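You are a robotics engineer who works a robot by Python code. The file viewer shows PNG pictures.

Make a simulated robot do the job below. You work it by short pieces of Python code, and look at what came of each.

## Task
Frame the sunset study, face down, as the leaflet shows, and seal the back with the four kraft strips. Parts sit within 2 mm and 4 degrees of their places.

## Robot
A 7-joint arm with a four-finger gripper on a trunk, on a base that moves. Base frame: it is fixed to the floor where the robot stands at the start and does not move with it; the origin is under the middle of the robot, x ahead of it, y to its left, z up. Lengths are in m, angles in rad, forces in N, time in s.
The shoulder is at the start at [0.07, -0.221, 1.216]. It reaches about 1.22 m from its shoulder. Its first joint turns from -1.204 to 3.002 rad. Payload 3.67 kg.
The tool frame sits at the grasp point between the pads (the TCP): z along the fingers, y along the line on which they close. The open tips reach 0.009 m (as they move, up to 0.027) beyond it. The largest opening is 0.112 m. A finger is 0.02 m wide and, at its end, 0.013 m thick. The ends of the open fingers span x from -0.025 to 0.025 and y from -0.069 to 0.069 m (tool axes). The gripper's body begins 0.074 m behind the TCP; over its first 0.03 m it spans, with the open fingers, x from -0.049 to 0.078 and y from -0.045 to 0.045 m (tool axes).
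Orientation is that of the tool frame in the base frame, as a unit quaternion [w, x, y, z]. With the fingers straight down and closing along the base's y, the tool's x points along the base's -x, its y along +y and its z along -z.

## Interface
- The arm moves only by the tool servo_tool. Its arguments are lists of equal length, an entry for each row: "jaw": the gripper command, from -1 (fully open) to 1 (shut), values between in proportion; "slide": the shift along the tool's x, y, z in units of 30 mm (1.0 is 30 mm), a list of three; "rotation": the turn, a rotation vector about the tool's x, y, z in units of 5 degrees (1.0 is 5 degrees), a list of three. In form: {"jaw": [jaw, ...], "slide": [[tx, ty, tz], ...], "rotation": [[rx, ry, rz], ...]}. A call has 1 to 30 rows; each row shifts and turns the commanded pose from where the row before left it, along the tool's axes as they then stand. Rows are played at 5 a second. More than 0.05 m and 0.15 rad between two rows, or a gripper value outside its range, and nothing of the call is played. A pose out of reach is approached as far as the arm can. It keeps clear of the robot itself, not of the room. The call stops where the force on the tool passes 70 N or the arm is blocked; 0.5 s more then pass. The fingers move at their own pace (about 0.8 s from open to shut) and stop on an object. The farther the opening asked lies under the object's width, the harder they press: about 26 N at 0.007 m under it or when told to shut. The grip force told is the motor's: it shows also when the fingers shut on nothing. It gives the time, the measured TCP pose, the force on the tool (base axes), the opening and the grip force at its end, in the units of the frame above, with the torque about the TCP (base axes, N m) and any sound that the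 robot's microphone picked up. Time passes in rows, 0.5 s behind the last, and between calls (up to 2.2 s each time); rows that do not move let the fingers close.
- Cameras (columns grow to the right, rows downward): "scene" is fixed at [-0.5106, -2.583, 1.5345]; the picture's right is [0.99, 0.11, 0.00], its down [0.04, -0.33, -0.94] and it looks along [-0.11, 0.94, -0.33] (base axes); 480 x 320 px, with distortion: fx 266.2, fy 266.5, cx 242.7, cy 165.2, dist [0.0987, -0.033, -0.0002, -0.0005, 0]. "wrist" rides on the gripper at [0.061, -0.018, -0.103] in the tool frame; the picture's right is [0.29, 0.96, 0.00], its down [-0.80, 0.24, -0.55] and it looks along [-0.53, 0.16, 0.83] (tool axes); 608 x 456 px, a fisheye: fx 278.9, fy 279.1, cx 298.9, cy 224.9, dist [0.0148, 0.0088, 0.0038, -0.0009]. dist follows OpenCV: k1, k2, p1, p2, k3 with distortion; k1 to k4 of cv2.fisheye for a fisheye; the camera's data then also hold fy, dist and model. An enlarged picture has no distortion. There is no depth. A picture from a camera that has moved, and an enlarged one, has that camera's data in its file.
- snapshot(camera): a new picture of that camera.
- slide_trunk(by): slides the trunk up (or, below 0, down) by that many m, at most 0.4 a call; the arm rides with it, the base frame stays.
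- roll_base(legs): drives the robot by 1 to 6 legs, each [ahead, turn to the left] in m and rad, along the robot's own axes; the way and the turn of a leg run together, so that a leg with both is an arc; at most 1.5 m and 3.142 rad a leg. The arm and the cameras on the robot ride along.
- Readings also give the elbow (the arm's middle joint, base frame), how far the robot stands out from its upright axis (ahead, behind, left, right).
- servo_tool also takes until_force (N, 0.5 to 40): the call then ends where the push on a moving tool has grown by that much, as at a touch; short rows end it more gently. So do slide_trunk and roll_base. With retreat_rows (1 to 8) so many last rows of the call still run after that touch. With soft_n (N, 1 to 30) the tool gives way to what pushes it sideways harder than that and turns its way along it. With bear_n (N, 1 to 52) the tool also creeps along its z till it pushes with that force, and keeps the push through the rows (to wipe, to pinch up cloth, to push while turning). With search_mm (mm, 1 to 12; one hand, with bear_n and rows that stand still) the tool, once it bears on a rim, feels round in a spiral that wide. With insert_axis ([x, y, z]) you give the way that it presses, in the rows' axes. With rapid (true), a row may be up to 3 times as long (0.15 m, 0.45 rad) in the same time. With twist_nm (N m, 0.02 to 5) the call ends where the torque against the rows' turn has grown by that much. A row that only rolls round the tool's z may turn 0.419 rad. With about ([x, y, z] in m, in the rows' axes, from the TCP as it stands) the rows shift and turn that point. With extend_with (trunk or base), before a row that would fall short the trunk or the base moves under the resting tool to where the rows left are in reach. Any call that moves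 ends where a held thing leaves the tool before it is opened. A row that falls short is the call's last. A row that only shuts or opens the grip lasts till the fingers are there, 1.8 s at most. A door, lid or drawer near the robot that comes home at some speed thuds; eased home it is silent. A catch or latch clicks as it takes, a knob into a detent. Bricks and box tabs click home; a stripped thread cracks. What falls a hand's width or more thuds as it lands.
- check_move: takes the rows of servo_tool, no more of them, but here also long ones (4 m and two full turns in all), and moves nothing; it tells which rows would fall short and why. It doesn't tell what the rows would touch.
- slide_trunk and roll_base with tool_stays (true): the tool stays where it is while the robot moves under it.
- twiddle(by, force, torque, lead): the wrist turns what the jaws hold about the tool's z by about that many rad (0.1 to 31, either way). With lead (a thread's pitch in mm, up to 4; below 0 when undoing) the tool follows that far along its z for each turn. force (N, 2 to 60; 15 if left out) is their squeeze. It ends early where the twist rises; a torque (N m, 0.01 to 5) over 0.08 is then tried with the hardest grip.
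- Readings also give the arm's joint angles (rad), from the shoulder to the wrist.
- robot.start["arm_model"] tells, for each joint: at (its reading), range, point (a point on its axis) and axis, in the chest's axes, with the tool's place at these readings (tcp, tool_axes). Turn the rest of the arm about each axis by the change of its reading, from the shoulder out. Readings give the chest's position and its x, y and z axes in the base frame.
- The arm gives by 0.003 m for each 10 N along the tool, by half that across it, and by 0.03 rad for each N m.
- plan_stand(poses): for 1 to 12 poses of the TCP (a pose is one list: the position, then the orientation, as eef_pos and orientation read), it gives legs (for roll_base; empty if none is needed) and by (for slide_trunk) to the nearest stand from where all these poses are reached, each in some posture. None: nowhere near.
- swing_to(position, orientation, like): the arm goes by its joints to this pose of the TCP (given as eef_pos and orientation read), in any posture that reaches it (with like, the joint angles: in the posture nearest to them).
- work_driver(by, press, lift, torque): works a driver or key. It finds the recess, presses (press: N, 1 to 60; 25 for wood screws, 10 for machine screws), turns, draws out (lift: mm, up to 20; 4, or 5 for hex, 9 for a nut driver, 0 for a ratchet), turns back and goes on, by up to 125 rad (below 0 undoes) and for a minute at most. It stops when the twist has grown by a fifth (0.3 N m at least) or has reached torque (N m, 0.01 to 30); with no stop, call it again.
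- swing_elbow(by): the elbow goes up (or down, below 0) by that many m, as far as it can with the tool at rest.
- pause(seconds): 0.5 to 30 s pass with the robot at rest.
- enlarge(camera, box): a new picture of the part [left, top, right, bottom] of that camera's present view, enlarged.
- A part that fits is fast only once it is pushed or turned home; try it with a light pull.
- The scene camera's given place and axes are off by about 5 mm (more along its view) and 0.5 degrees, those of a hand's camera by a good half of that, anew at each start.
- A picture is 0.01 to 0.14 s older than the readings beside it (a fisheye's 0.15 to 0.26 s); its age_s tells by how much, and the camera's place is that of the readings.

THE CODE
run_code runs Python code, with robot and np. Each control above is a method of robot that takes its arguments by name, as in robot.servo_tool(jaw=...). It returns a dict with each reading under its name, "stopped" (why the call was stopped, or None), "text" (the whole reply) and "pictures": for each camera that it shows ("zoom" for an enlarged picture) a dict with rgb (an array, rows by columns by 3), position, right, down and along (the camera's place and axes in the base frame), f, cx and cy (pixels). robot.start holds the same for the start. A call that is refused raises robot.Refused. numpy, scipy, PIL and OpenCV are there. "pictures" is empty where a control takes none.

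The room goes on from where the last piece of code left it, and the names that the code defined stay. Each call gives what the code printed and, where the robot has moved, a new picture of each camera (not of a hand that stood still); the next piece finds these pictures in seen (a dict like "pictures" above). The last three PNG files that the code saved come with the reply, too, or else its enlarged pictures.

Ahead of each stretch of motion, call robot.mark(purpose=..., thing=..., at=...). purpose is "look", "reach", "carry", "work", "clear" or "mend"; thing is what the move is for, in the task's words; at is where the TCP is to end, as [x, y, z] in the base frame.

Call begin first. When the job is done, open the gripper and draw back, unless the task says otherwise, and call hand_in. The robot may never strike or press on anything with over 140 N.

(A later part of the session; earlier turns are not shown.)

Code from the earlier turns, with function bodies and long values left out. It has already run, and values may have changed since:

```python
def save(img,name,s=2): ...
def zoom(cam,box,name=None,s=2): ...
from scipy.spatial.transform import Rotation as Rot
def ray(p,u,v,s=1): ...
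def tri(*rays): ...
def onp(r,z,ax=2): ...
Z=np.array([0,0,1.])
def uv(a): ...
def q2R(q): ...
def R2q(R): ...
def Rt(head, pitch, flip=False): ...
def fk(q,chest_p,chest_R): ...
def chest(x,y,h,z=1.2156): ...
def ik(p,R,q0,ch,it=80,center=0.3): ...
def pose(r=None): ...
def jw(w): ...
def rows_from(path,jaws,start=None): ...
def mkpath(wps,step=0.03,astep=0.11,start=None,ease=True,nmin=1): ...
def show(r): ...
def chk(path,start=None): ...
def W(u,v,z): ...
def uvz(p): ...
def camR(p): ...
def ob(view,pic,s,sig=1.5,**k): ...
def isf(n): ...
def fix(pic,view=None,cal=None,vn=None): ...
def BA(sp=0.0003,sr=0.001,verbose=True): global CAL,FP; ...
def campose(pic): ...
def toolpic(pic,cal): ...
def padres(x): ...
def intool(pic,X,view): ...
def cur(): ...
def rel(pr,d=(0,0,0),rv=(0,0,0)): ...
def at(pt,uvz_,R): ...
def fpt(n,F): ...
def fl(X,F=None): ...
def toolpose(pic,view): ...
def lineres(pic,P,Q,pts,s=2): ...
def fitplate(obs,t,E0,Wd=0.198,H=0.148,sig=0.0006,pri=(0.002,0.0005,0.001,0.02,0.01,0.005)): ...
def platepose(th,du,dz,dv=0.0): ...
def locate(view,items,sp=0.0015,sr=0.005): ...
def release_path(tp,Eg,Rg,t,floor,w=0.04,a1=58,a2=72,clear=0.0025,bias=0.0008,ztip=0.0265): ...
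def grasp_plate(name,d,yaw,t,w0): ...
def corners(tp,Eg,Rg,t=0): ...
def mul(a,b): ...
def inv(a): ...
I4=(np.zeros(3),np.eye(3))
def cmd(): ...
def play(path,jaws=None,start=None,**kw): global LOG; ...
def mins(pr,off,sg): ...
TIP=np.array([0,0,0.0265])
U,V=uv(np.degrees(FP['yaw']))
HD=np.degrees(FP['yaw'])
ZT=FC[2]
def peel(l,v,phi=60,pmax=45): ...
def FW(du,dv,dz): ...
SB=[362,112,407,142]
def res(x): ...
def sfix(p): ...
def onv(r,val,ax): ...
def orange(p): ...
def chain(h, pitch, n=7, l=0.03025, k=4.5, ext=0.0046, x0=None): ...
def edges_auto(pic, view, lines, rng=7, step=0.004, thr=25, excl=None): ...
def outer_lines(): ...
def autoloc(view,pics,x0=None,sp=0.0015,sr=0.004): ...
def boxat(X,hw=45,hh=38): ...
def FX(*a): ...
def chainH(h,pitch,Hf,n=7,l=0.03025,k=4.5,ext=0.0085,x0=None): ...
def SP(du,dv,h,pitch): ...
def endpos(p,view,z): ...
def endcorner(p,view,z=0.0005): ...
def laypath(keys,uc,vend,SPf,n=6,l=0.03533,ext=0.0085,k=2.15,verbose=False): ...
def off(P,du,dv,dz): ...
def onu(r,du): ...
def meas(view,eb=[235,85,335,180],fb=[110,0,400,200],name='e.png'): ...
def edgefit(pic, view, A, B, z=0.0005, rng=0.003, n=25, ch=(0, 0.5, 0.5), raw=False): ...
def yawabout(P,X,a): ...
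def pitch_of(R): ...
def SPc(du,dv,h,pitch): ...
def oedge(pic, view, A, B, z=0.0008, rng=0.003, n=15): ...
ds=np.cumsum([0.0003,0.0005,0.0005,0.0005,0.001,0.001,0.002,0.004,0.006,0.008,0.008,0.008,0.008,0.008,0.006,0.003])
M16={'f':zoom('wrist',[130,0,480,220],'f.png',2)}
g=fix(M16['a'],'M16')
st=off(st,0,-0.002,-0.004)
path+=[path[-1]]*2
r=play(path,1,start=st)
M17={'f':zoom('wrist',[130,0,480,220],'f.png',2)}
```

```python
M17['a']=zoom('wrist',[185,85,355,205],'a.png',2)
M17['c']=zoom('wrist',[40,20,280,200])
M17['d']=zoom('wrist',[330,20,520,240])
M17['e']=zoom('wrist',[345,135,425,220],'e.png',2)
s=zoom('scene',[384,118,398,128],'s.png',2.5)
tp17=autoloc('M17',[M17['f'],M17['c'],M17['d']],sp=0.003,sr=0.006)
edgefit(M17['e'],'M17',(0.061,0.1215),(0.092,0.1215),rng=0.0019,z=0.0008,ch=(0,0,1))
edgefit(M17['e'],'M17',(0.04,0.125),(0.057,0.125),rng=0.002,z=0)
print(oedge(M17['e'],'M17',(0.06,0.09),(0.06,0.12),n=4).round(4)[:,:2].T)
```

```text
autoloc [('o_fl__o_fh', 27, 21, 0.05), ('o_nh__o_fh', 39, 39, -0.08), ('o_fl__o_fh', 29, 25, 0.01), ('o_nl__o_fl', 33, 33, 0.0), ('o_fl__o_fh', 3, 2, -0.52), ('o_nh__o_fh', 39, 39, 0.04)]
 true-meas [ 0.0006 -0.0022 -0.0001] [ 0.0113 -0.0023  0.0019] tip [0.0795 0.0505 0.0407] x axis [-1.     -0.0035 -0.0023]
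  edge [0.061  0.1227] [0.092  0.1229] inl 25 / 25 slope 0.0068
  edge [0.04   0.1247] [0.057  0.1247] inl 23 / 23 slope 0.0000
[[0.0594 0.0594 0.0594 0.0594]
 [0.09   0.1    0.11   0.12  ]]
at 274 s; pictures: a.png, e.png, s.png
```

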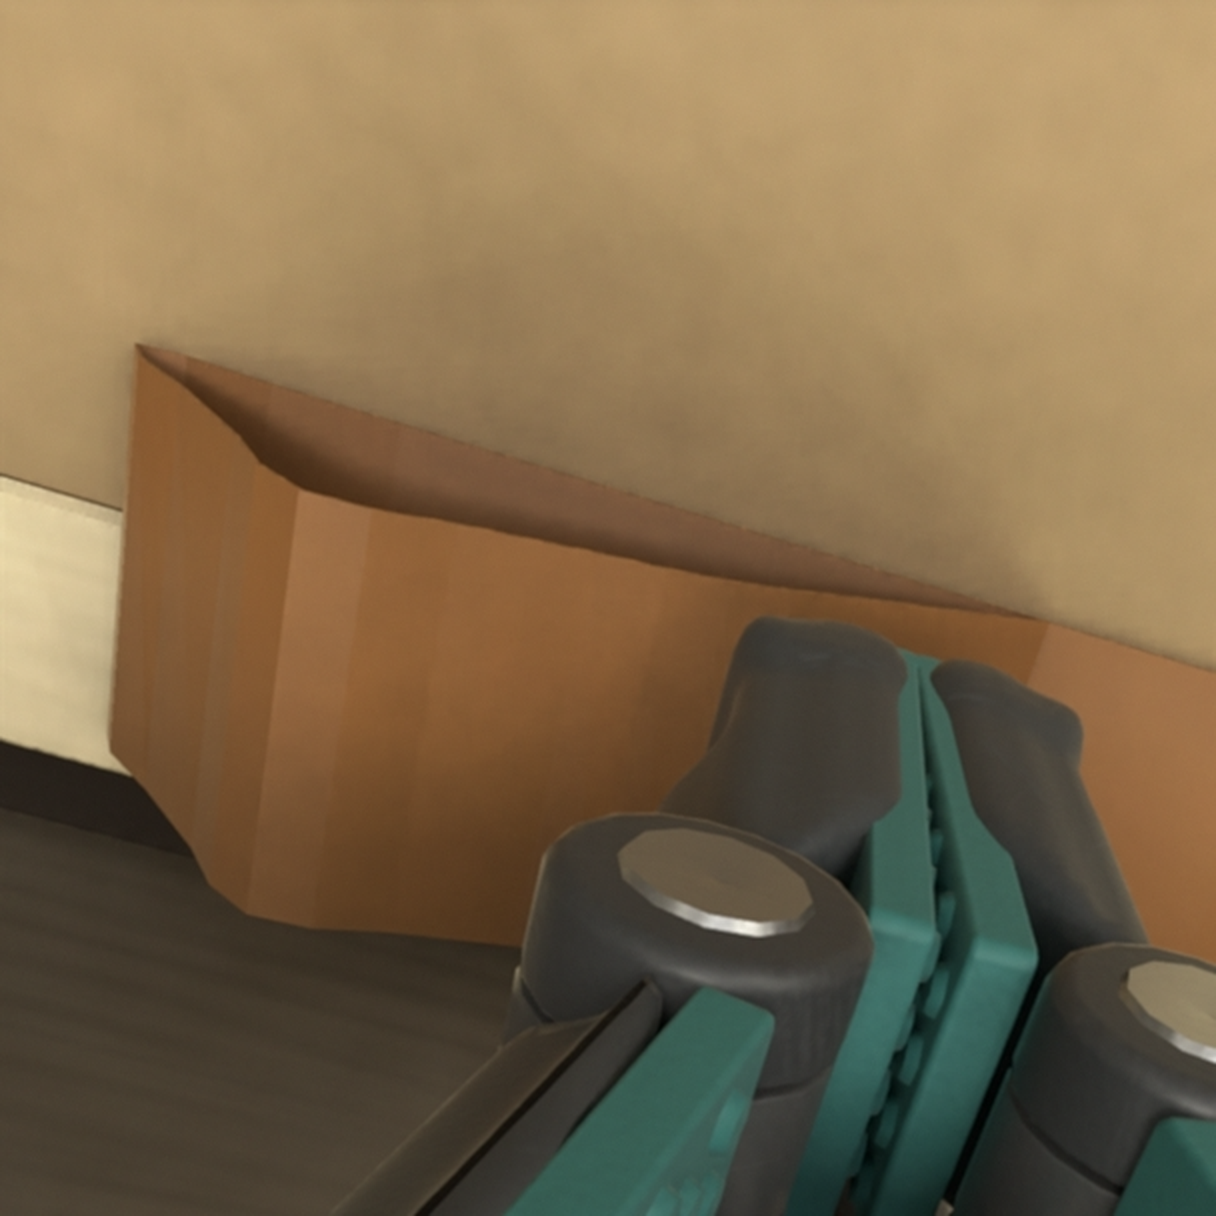

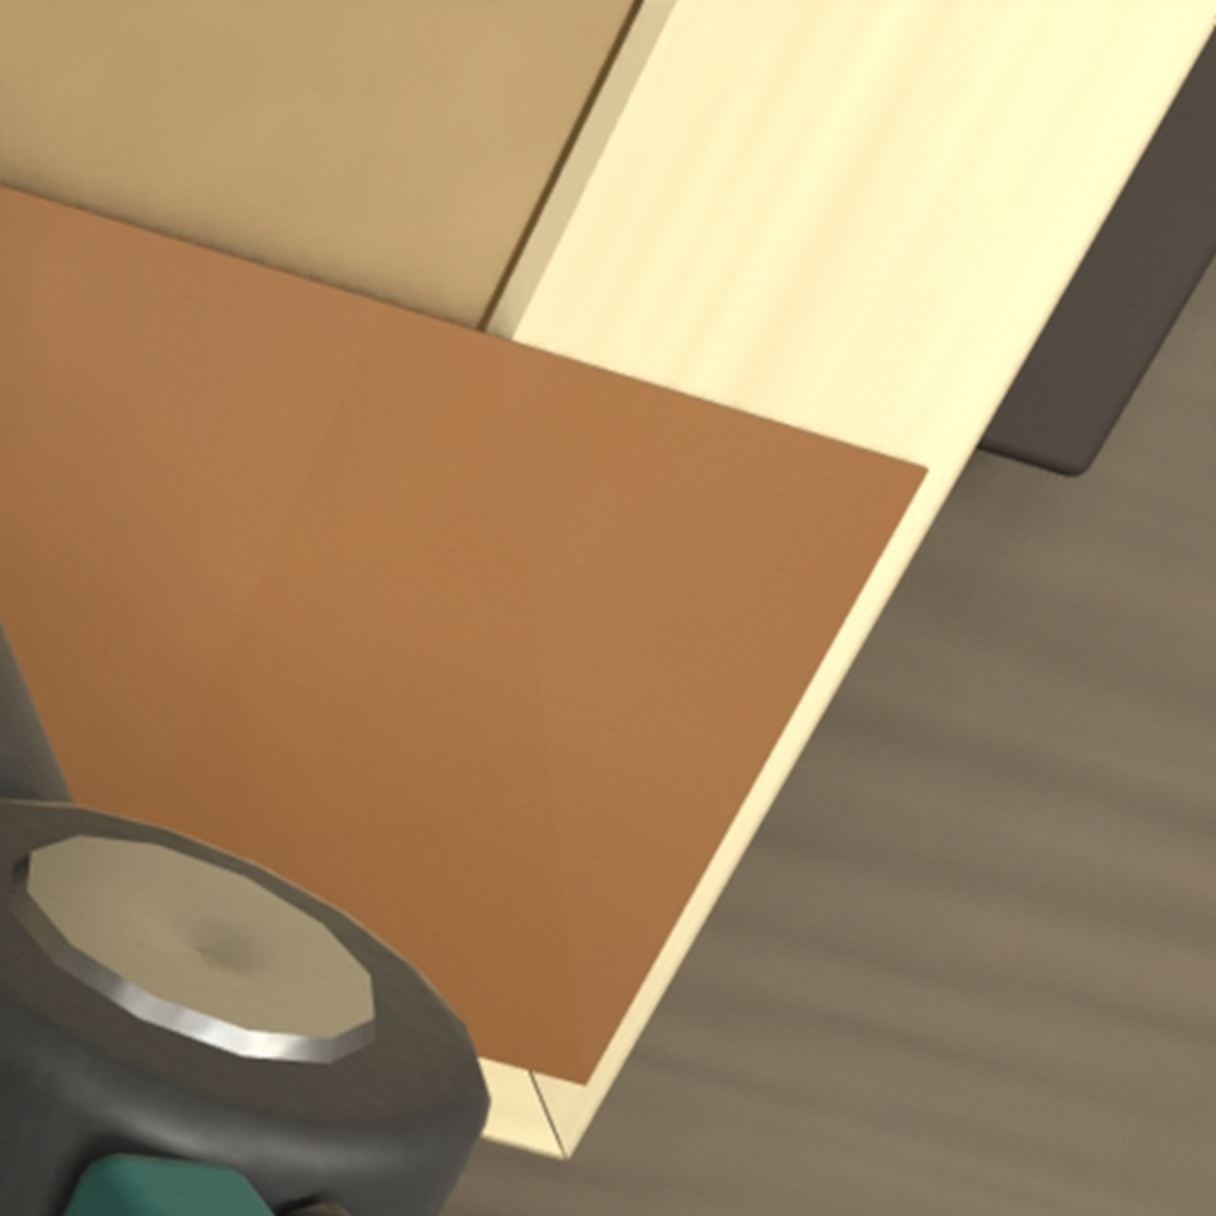

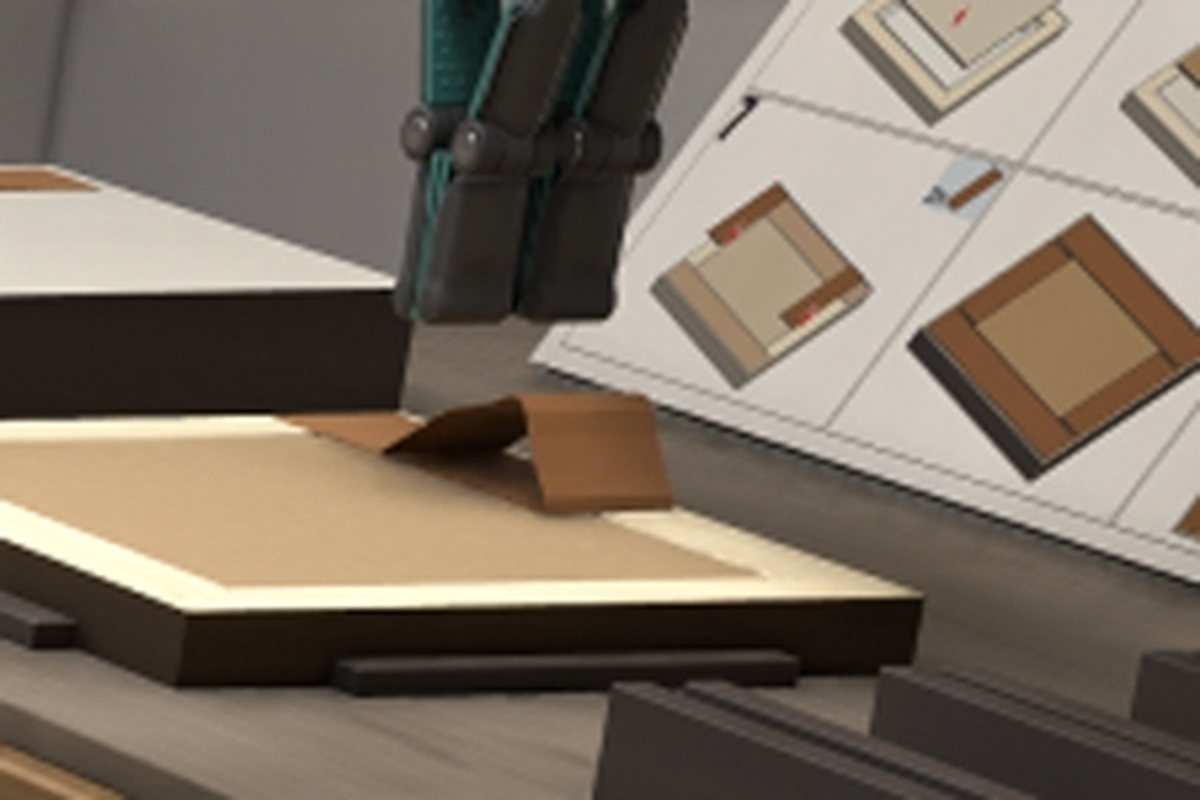

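```python
g=fix(M17['a'],'M17')
for x,y in [(1048,622),(900,600),(780,587),(740,580),(600,552),(370,509),(300,488),(258,458),(138,345)]: print(onu(ray(g,x,y,2),0.0598))
print(fl(onp(ray(g,1048,622,2),ZT+0.001)),fl(onp(ray(g,138,345,2),ZT+0.001)))
def RS(t): return Rot.from_rotvec(U*np.radians(t)).as_matrix()@Rt(HD,90,True)
st=cur()
G=at(TIP,FW(0.077,0.064,0.004),RS(0))
path=mkpath([at(TIP,FW(0.077,0.064,0.036),RS(0)),at(TIP,FW(0.077,0.064,0.024),RS(0))],step=0.012,astep=0.13,start=st)
HJ=np.array([-0.028,0,0.0265-0.016])
chk(path+[G,at(HJ,FW(0.077,0,0.065),RS(30)),at(HJ,FW(0.077,0.057,0.18),RS(30)),at(HJ,FW(0.077,0.14,0.2),RS(45)),at(HJ,FW(0.077,-0.02,0.12),RS(40)),at(HJ,FW(0.077,-0.075,0.04),RS(60))],st)
```

```text
[0.0598 0.0676 0.0001]
[0.0598 0.0525 0.0083]
[0.0598 0.0415 0.0158]
[0.0598 0.038  0.0173]
[0.0598 0.0266 0.0215]
[0.0598 0.0096 0.0284]
[0.0598 0.0044 0.0285]
[0.0598 0.0002 0.0241]
[ 0.0598 -0.0155  0.002 ]
[0.0596 0.0674 0.001 ] [ 0.06   -0.0158  0.001 ]
22 rows: every row is in reach
at 274 s; pictures: scene, wrist
```

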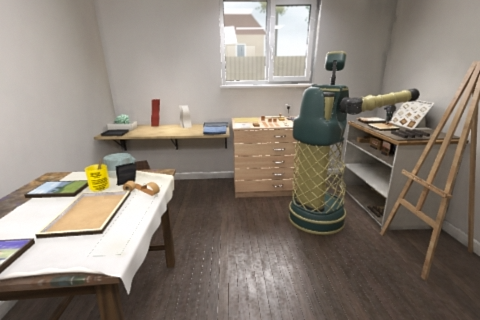

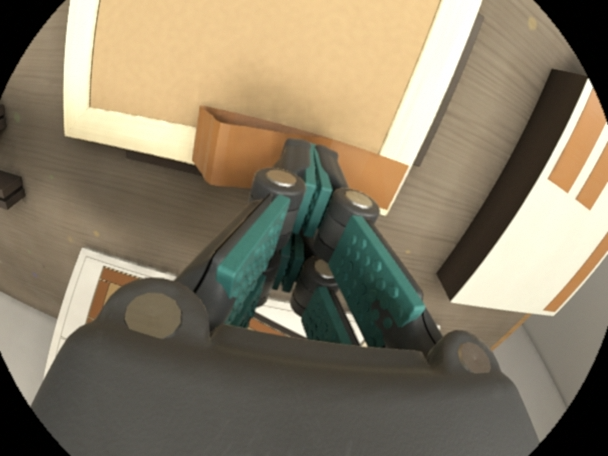

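```python
robot.mark(purpose='mend',thing='long kraft strip',at=[float(x) for x in at(TIP,FW(0.077,0.070,0.003),RS(0))[0]])
st=cur()
path=mkpath([at(TIP,FW(0.077,0.069,0.030),RS(0)),at(TIP,FW(0.077,0.070,0.012),RS(0))],step=0.008,astep=0.13,start=st)
path+=[path[-1]]
r=play(path,jw(0.052),start=st)
N1={'c':zoom('wrist',[60,0,330,200],'c.png',2),'d':zoom('wrist',[200,0,470,220],'d.png',2)}
s=zoom('scene',[384,118,398,128],'s.png',2.5)
```

```text
t 277.6 pos [0.7494 0.5267 0.9722] uvz [0.8241 0.3999 0.9722] pitch 89.84 xhead 9.24 xz 0.01 F [0.7, 0.7, 0.9] T [0.0, 0.0, -0.01] open 0.052 grip 0.0 stopped None
    joint angles: [1.766, 0.541, 1.196, 1.333, 1.805, 1.351, -0.195] | joints allow a turn about the tool's z of: [3.665, -2.793]
    meas [0.0753 0.0706 0.0386] meas-target [-0.0017  0.0006  0.0001] [-0.0025  0.0029 -0.0019]
at 278 s; pictures: scene, wrist, c.png, d.png, s.png
```

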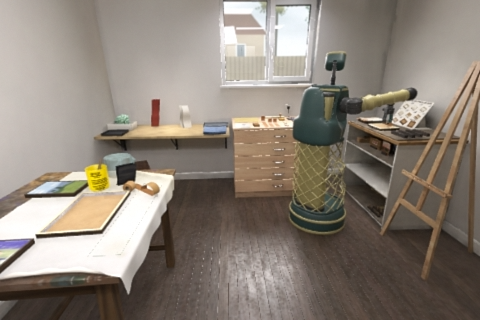

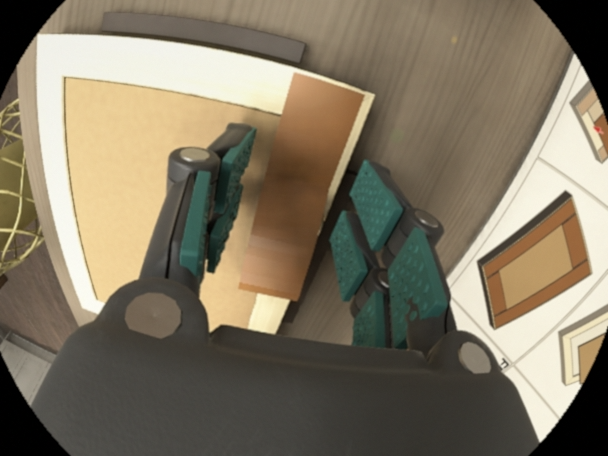

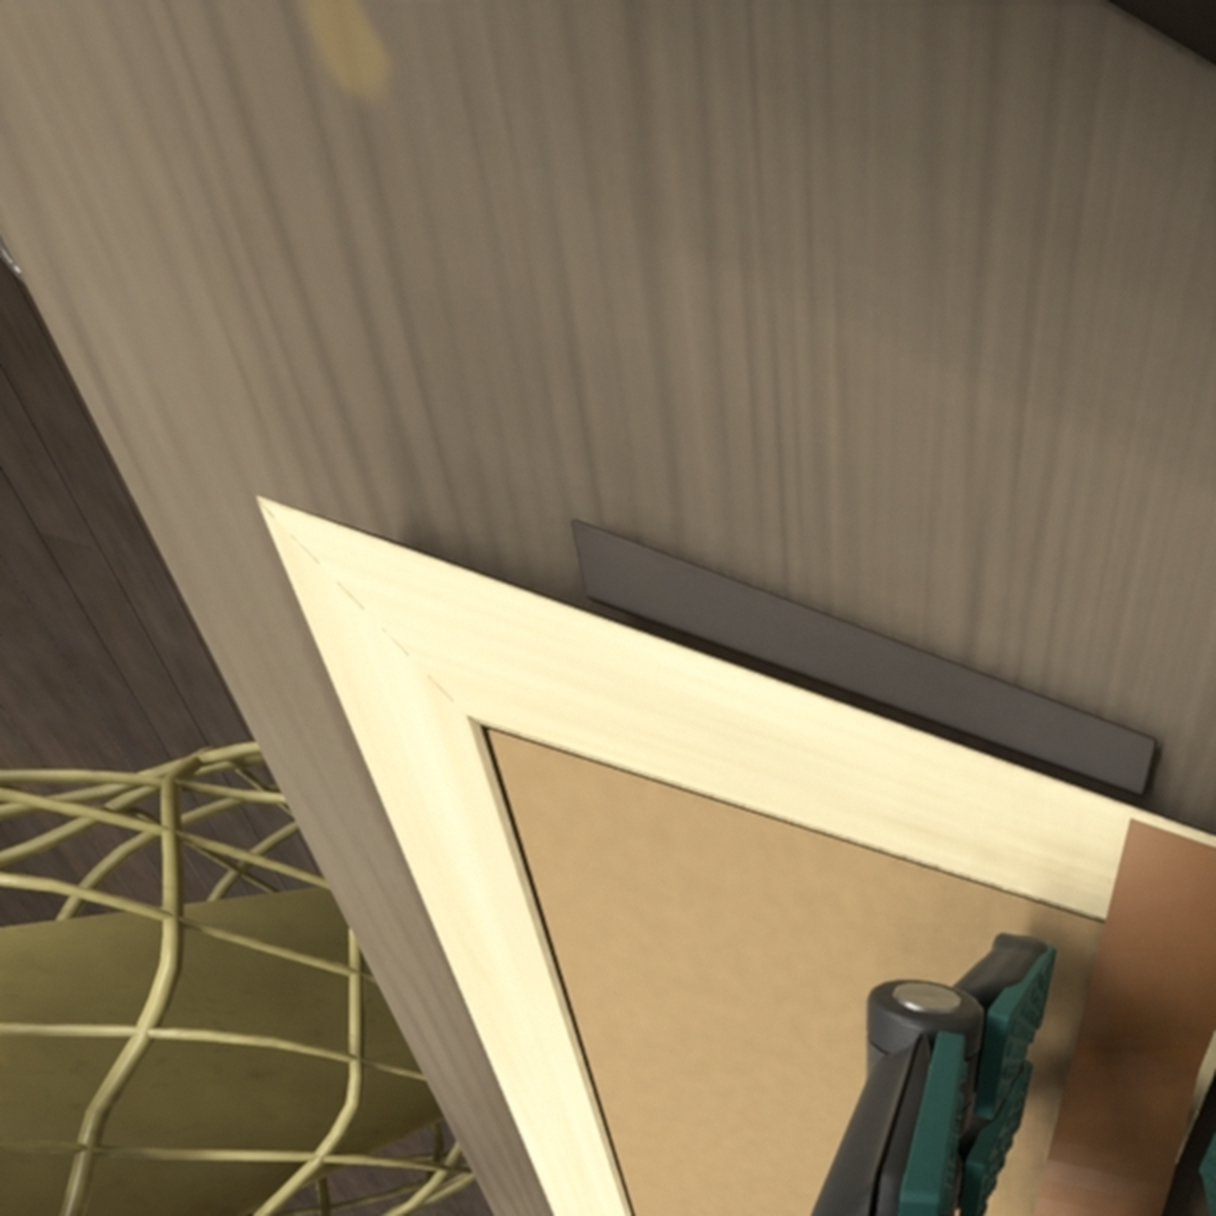

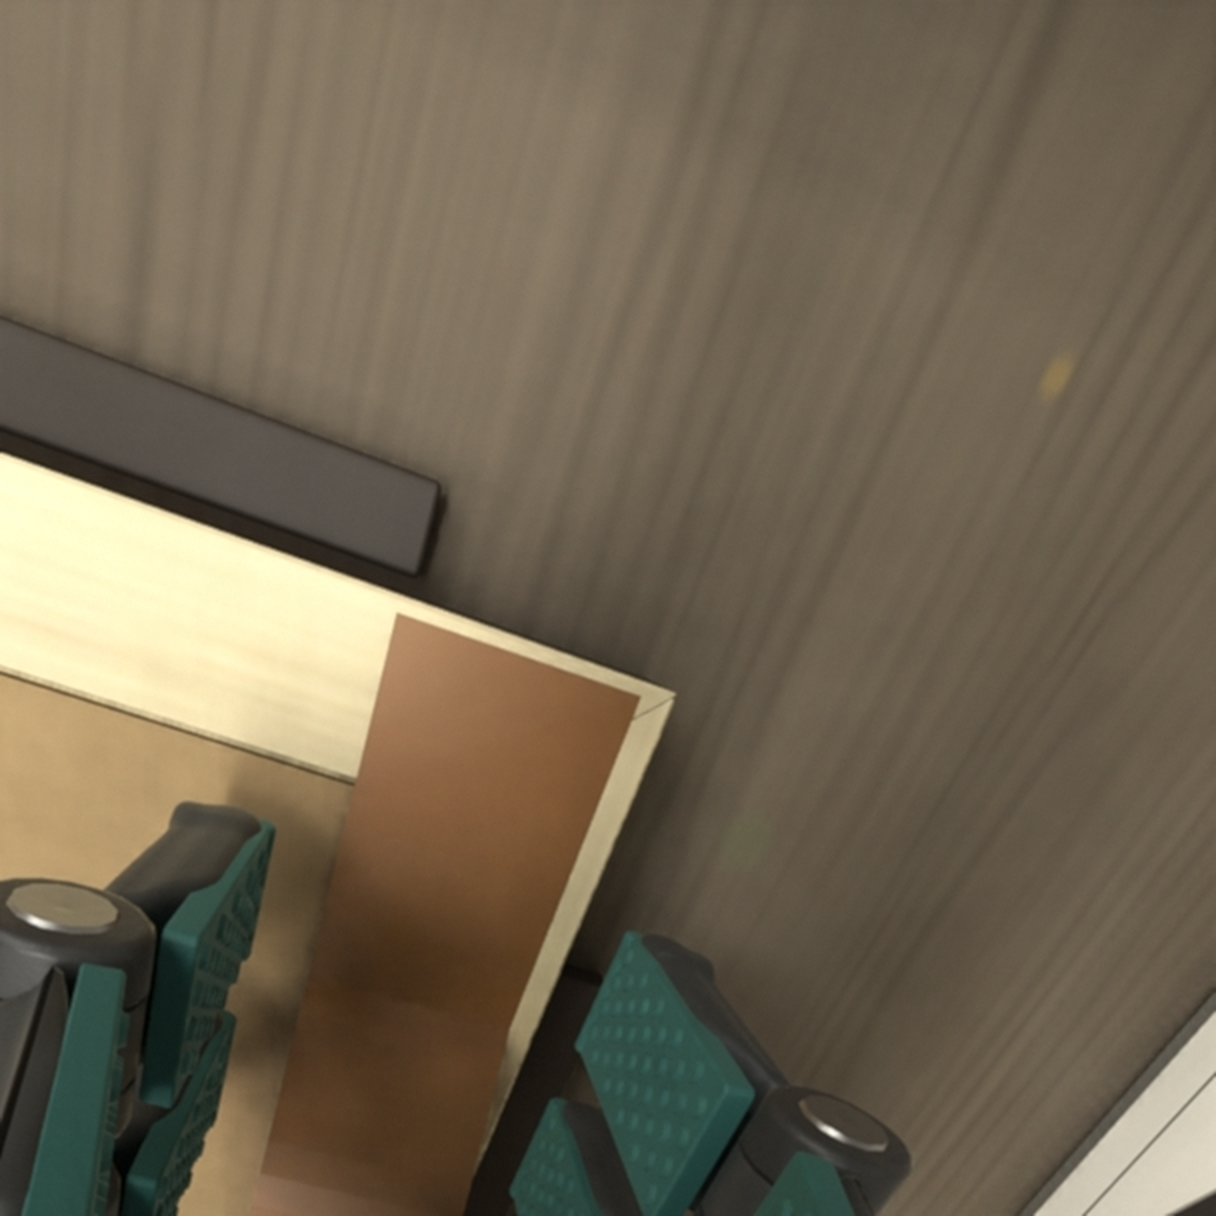

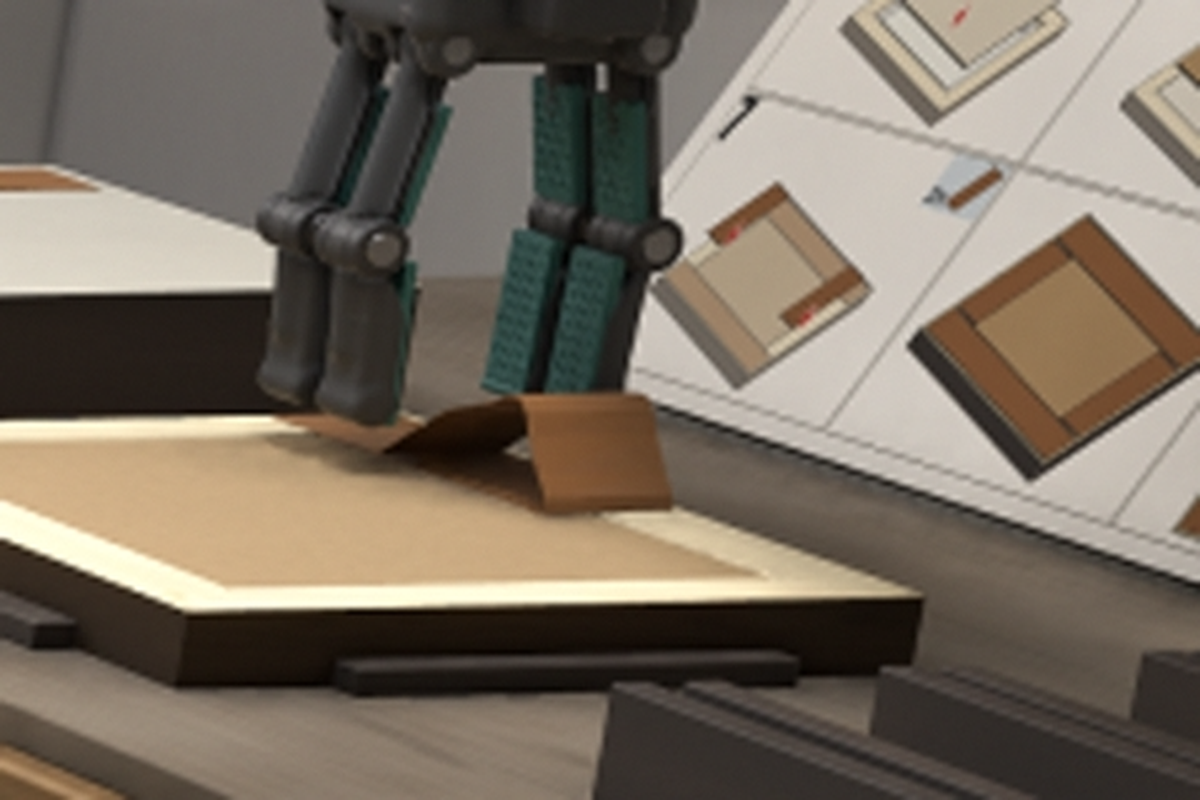

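```python
N1['e']=zoom('wrist',[270,50,385,150],'e.png',2)
N1['t']=zoom('wrist',[215,150,375,320],'t.png',2)
tn1=autoloc('N1',[N1['d'],N1['c']],sp=0.003,sr=0.006)
print('cam',fl(fix(N1['e'],'N1')['position']))
edgefit(N1['e'],'N1',(0.061,0.1222),(0.092,0.1222),rng=0.0015,z=0.0008,ch=(0,0.5,0.5))
edgefit(N1['e'],'N1',(0.061,0.125),(0.092,0.125),rng=0.0012,z=-0.0007)
edgefit(N1['e'],'N1',(0.0585,0.102),(0.0585,0.121),rng=0.002,z=0.0008)
edgefit(N1['e'],'N1',(0.0945,0.098),(0.0945,0.118),rng=0.002,z=0.0008)
edgefit(N1['e'],'N1',(0.1,0.1),(0.1,0.122),rng=0.002,z=-0.0007)
```

```text
autoloc [('o_fl__o_fh', 20, 20, -0.13), ('o_nh__o_fh', 22, 22, 0.11), ('o_nl__o_nh', 42, 42, 0.01), ('o_fl__o_fh', 3, 2, 0.69), ('o_nh__o_fh', 44, 44, -0.14)]
 true-meas [ 0.0015 -0.0009  0.0008] [-0.001   0.      0.0023] tip [0.0768 0.0696 0.0128] x axis [-0.0004  1.     -0.0034]
cam [0.0597 0.1294 0.1383]
  edge [0.061  0.1229] [0.092  0.1231] inl 25 / 25 slope 0.0065
  edge [0.061  0.1249] [0.092  0.1248] inl 25 / 25 slope -0.0008
  edge [0.0592 0.102 ] [0.0591 0.121 ] inl 25 / 25 slope 0.0069
  edge [0.0951 0.098 ] [0.095 0.118] inl 25 / 25 slope 0.0051
  edge [0.1001 0.1   ] [0.1002 0.122 ] inl 25 / 25 slope -0.0013
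at 278 s; pictures: e.png, t.png
```

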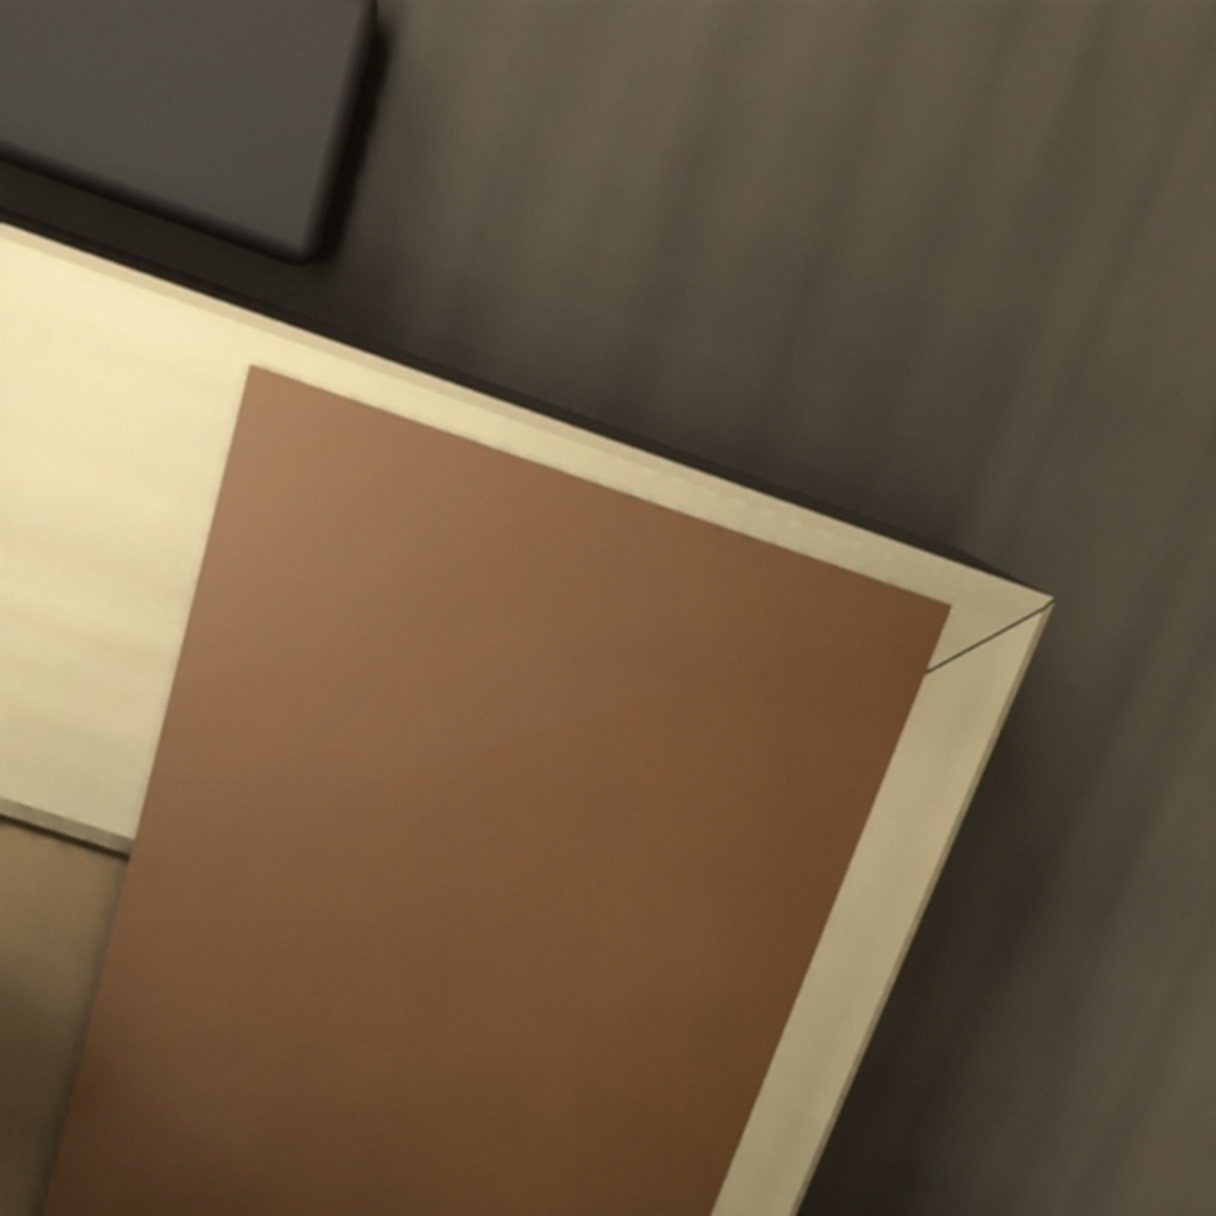

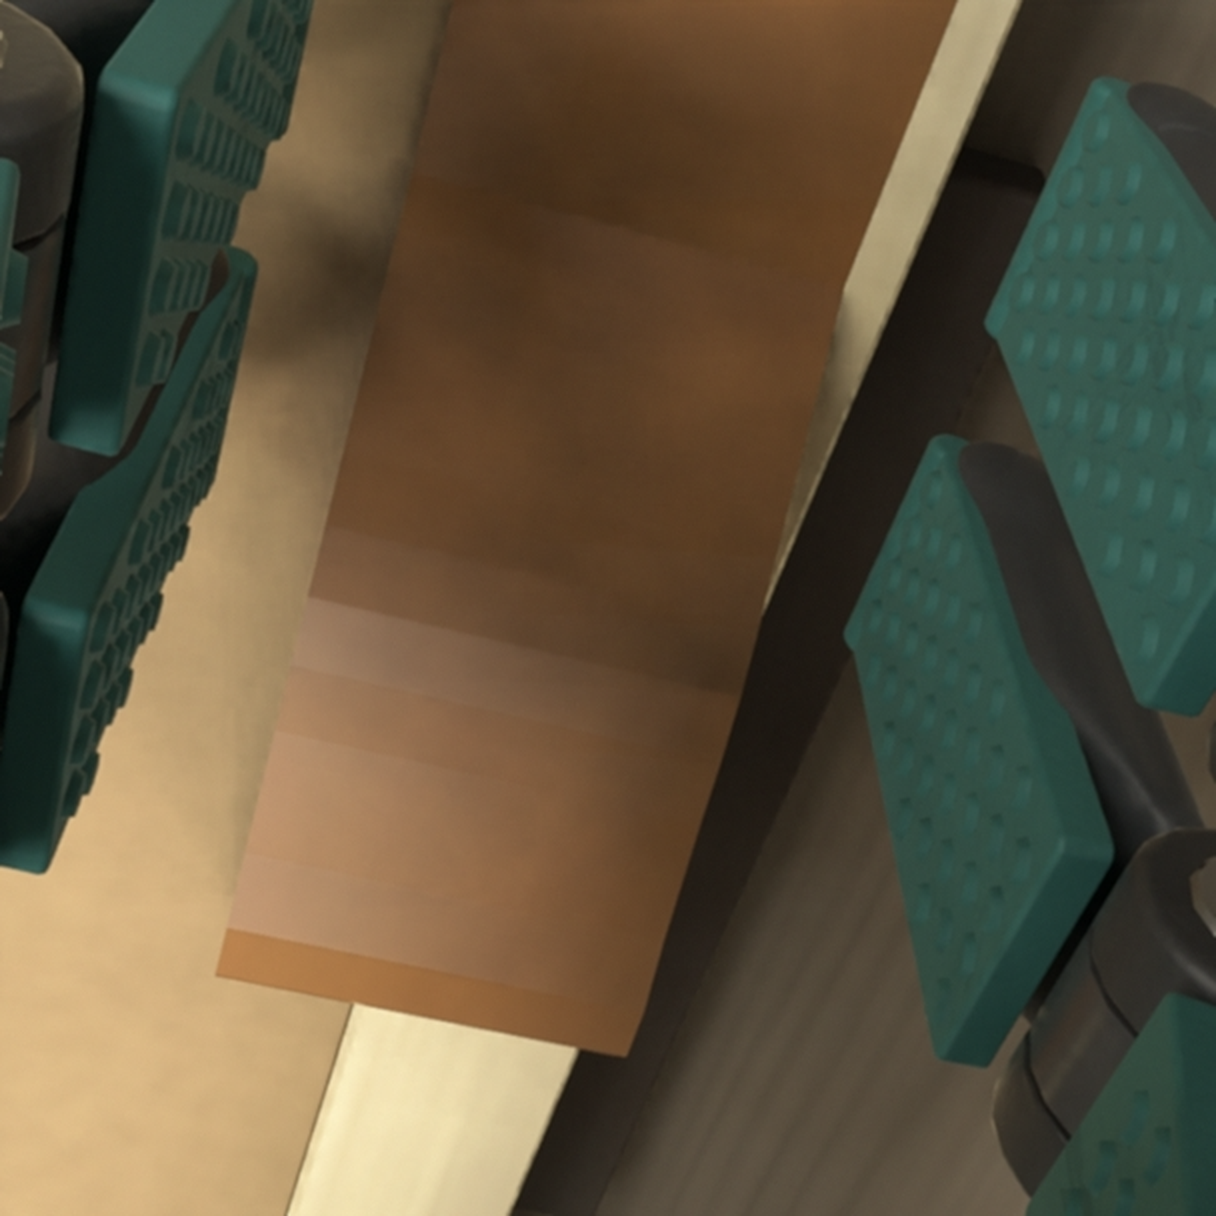

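```python
YW=Rot.from_rotvec(Z*0.005).as_matrix()
G=at(TIP,FW(0.0775,0.0695,0.0030),YW@RS(0))
path=mkpath([G],step=0.004,start=tn1)
r=play(path,jw(0.044),start=tn1,until_force=6)
if not r['stopped']:
    r=play([G]*4,[jw(0.038),jw(0.030),jw(0.030),jw(0.030)],start=G)
N2={'c':zoom('wrist',[60,0,330,200]),'d':zoom('wrist',[200,0,470,220])}
N2['t']=zoom('wrist',[215,150,375,320],'t.png',2)
tn2=autoloc('N2',[N2['d'],N2['c']],sp=0.003,sr=0.006)
s=zoom('scene',[384,118,398,128],'s.png',2.5)
```

```text
t 279.1 pos [0.7496 0.5269 0.9609] uvz [0.8243 0.4001 0.9609] pitch 89.74 xhead 9.65 xz -0.10 F [0.4, -0.4, 0.2] T [0.04, -0.04, 0.01] open 0.0441 grip 0.0 stopped None
    joint angles: [1.758, 0.541, 1.19, 1.335, 1.792, 1.337, -0.199] | joints allow a turn about the tool's z of: [3.665, -2.793]
    meas [0.0765 0.0698 0.0281] meas-target [-0.001   0.0003 -0.0014] [-0.0034 -0.0036  0.0033]
t 280.4 pos [0.7497 0.5273 0.9606] uvz [0.8244 0.4005 0.9606] pitch 89.68 xhead 9.82 xz -0.03 F [2.6, 0.0, 0.5] T [0.03, -0.03, 0.07] open 0.0362 grip 20.2 stopped None
    mean force: [0.64, 0.34, 0.08] | joint angles: [1.756, 0.539, 1.19, 1.335, 1.792, 1.337, -0.202] | joints allow a turn about the tool's z of: [3.665, -2.793]
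    meas [0.0766 0.0701 0.0278] meas-target [-0.0009  0.0006 -0.0017] [-0.0027 -0.0037  0.0058]
autoloc [('o_fl__o_fh', 7, 7, -0.0), ('o_nh__o_fh', 21, 21, 0.08), ('o_nl__o_nh', 40, 40, 0.01), ('o_nh__o_fh', 44, 44, -0.0)]
 true-meas [ 0.0009  0.0001 -0.0002] [-0.0006 -0.0006  0.0008] tip [0.0776 0.0701 0.0011] x axis [-0.0116  0.9999 -0.0032]
at 280 s; pictures: scene, wrist, t.png, s.png
```

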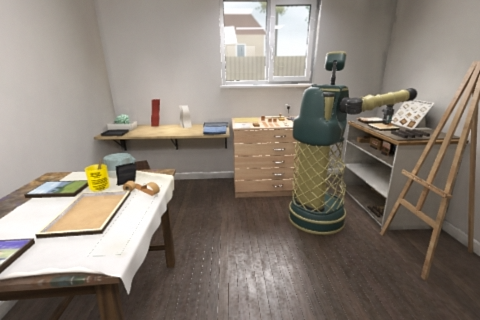

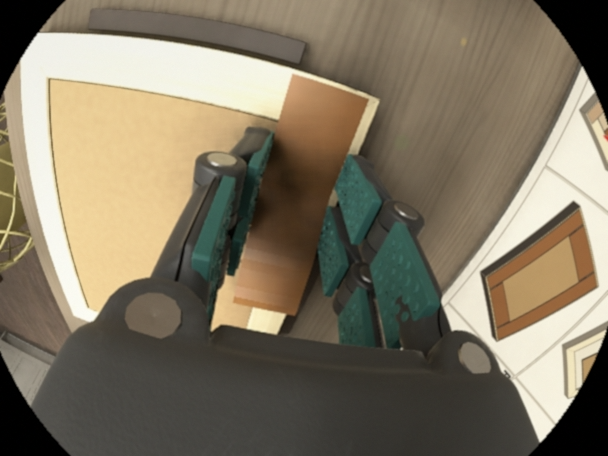

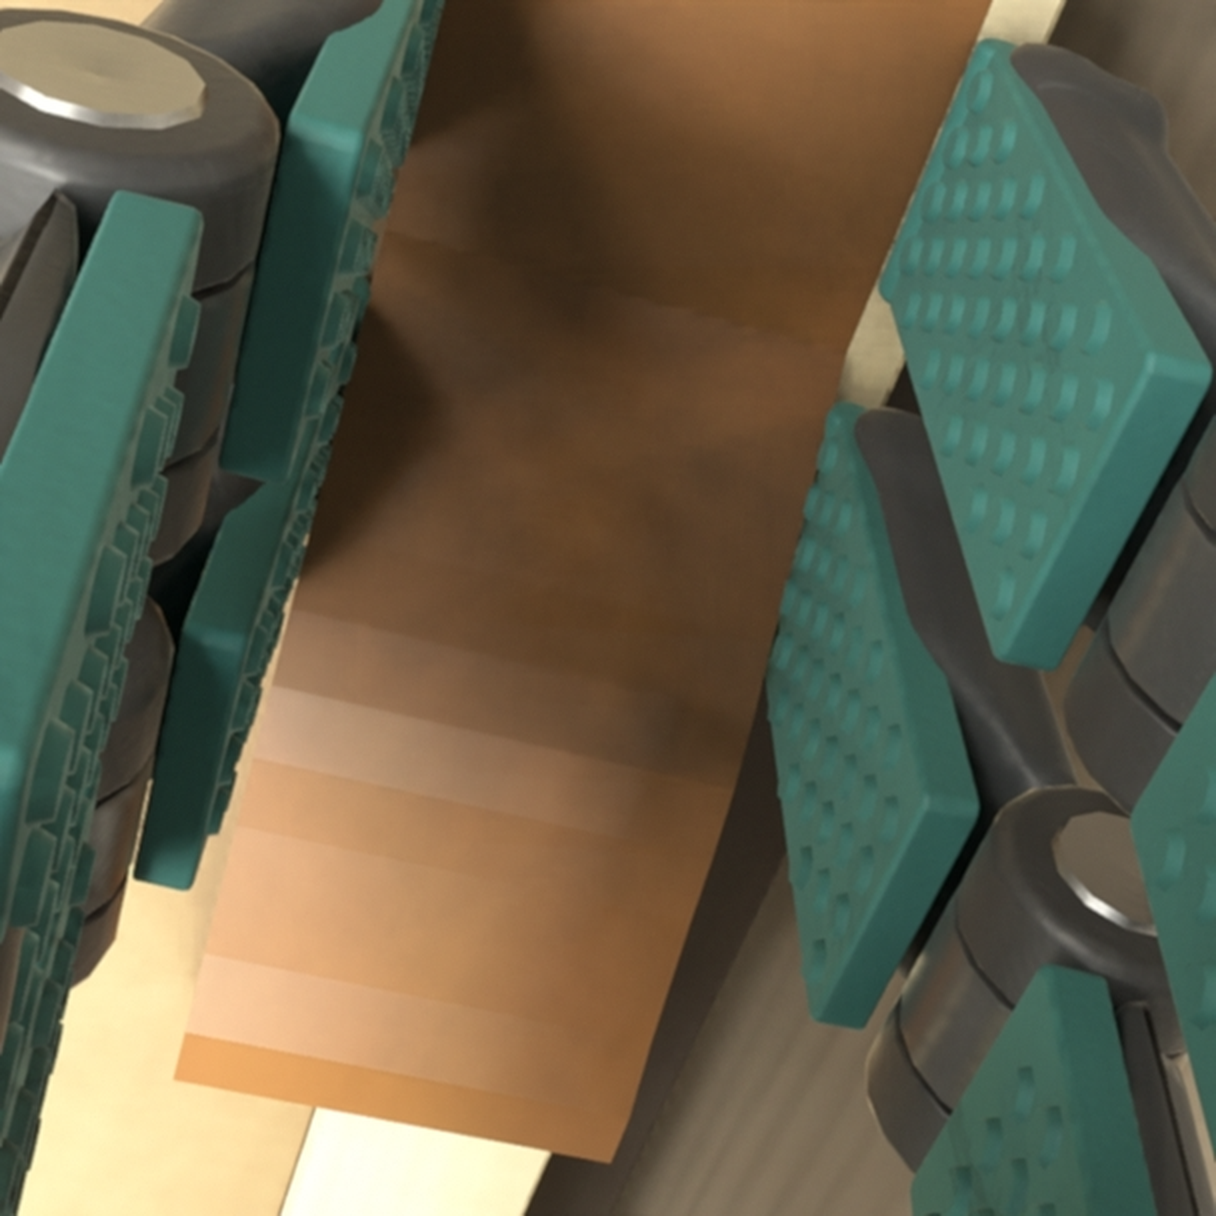

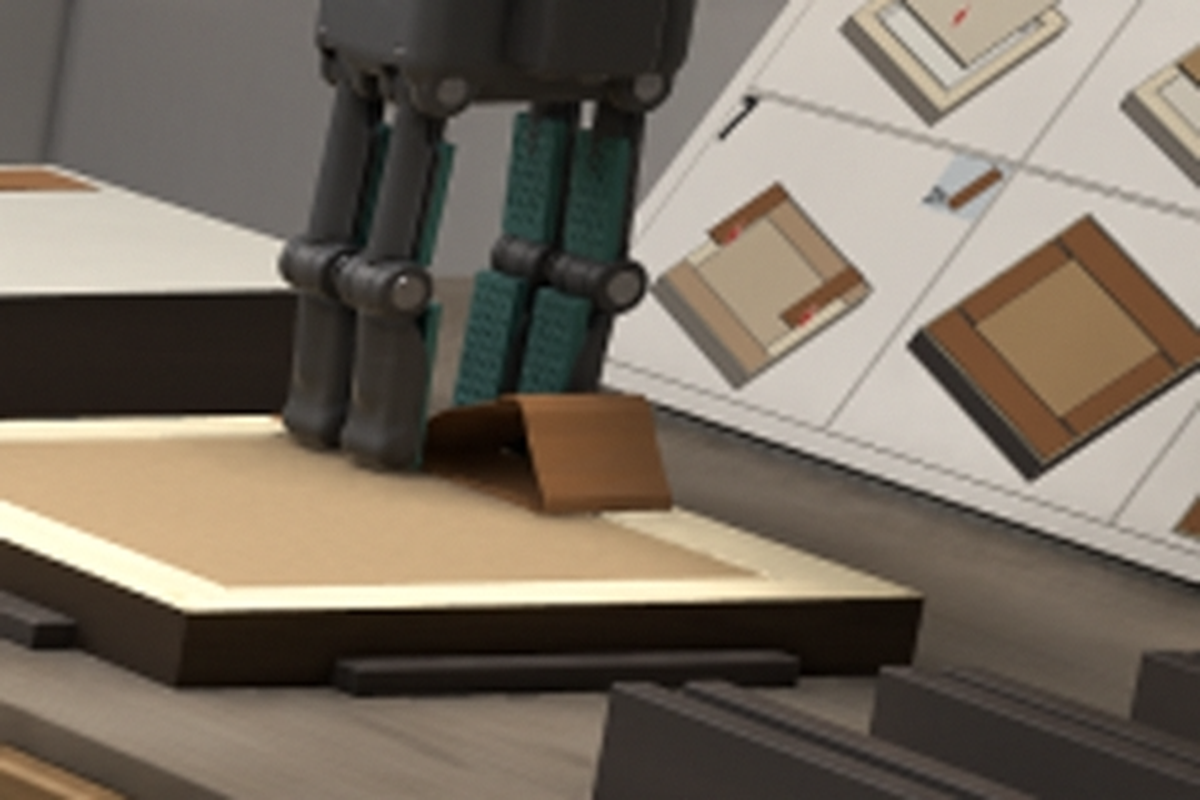

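```python
HJ=np.array([-0.030,0,0.011])
def JP(v,h,t,du=0): return at(HJ,FW(0.0775+0.005*(0.0695-v)+du,v,h),YW@RS(t))
robot.mark(purpose='mend',thing='long kraft strip',at=[float(x) for x in JP(0.058,0.175,35)[0]])
path=mkpath([JP(0.0385,0.026,1),JP(0.028,0.043,10),JP(0.008,0.058,22),JP(-0.007,0.065,32)],step=0.012,astep=0.07,start=G)
r=play(path,jw(0.030),start=G,until_force=6)
st=path[-1]
s=zoom('scene',SB,'s0.png',2.5)
if not r['stopped']:
    path=mkpath([JP(-0.009,0.075,34),JP(0.002,0.100,35),JP(0.007,0.111,35)],step=0.004,start=st)
    path+=[path[-1]]*2
    r=play(path,jw(0.030),start=st,until_force=3.5)
    s=zoom('scene',SB,'s.png',2.5)
```

```text
t 284.5 pos [0.759  0.4697 1.0239] uvz [0.8244 0.3421 1.0239] pitch 58.13 xhead 9.75 xz 31.87 F [-0.4, -0.5, -0.6] T [0.0, 0.11, 0.03] open 0.0362 grip 19.9 stopped None
    joint angles: [1.716, 0.901, 1.356, 1.655, 1.782, 0.918, -0.25] | joints allow a turn about the tool's z of: [3.316, -2.793]
    meas [0.0771 0.0132 0.0905] meas-target [-0.0007  0.0006  0.0003] [-0.0006 -0.0005  0.004 ]
t 288.1 pos [0.7568 0.4836 1.0682] uvz [0.8245 0.3562 1.0682] pitch 54.92 xhead 9.79 xz 35.08 F [1.2, -0.1, 0.6] T [-0.01, 0.0, 0.0] open 0.0362 grip 20.0 stopped None
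    mean force: [0.69, 0.14, 0.13] | joint angles: [1.749, 0.897, 1.386, 1.648, 1.819, 0.918, -0.251] | joints allow a turn about the tool's z of: [3.84, -2.793]
    meas [0.0773 0.0262 0.136 ] meas-target [-0.0004  0.001  -0.0012] [ 0.0006 -0.001   0.0016]
at 288 s; pictures: scene, wrist, s0.png, s.png
```

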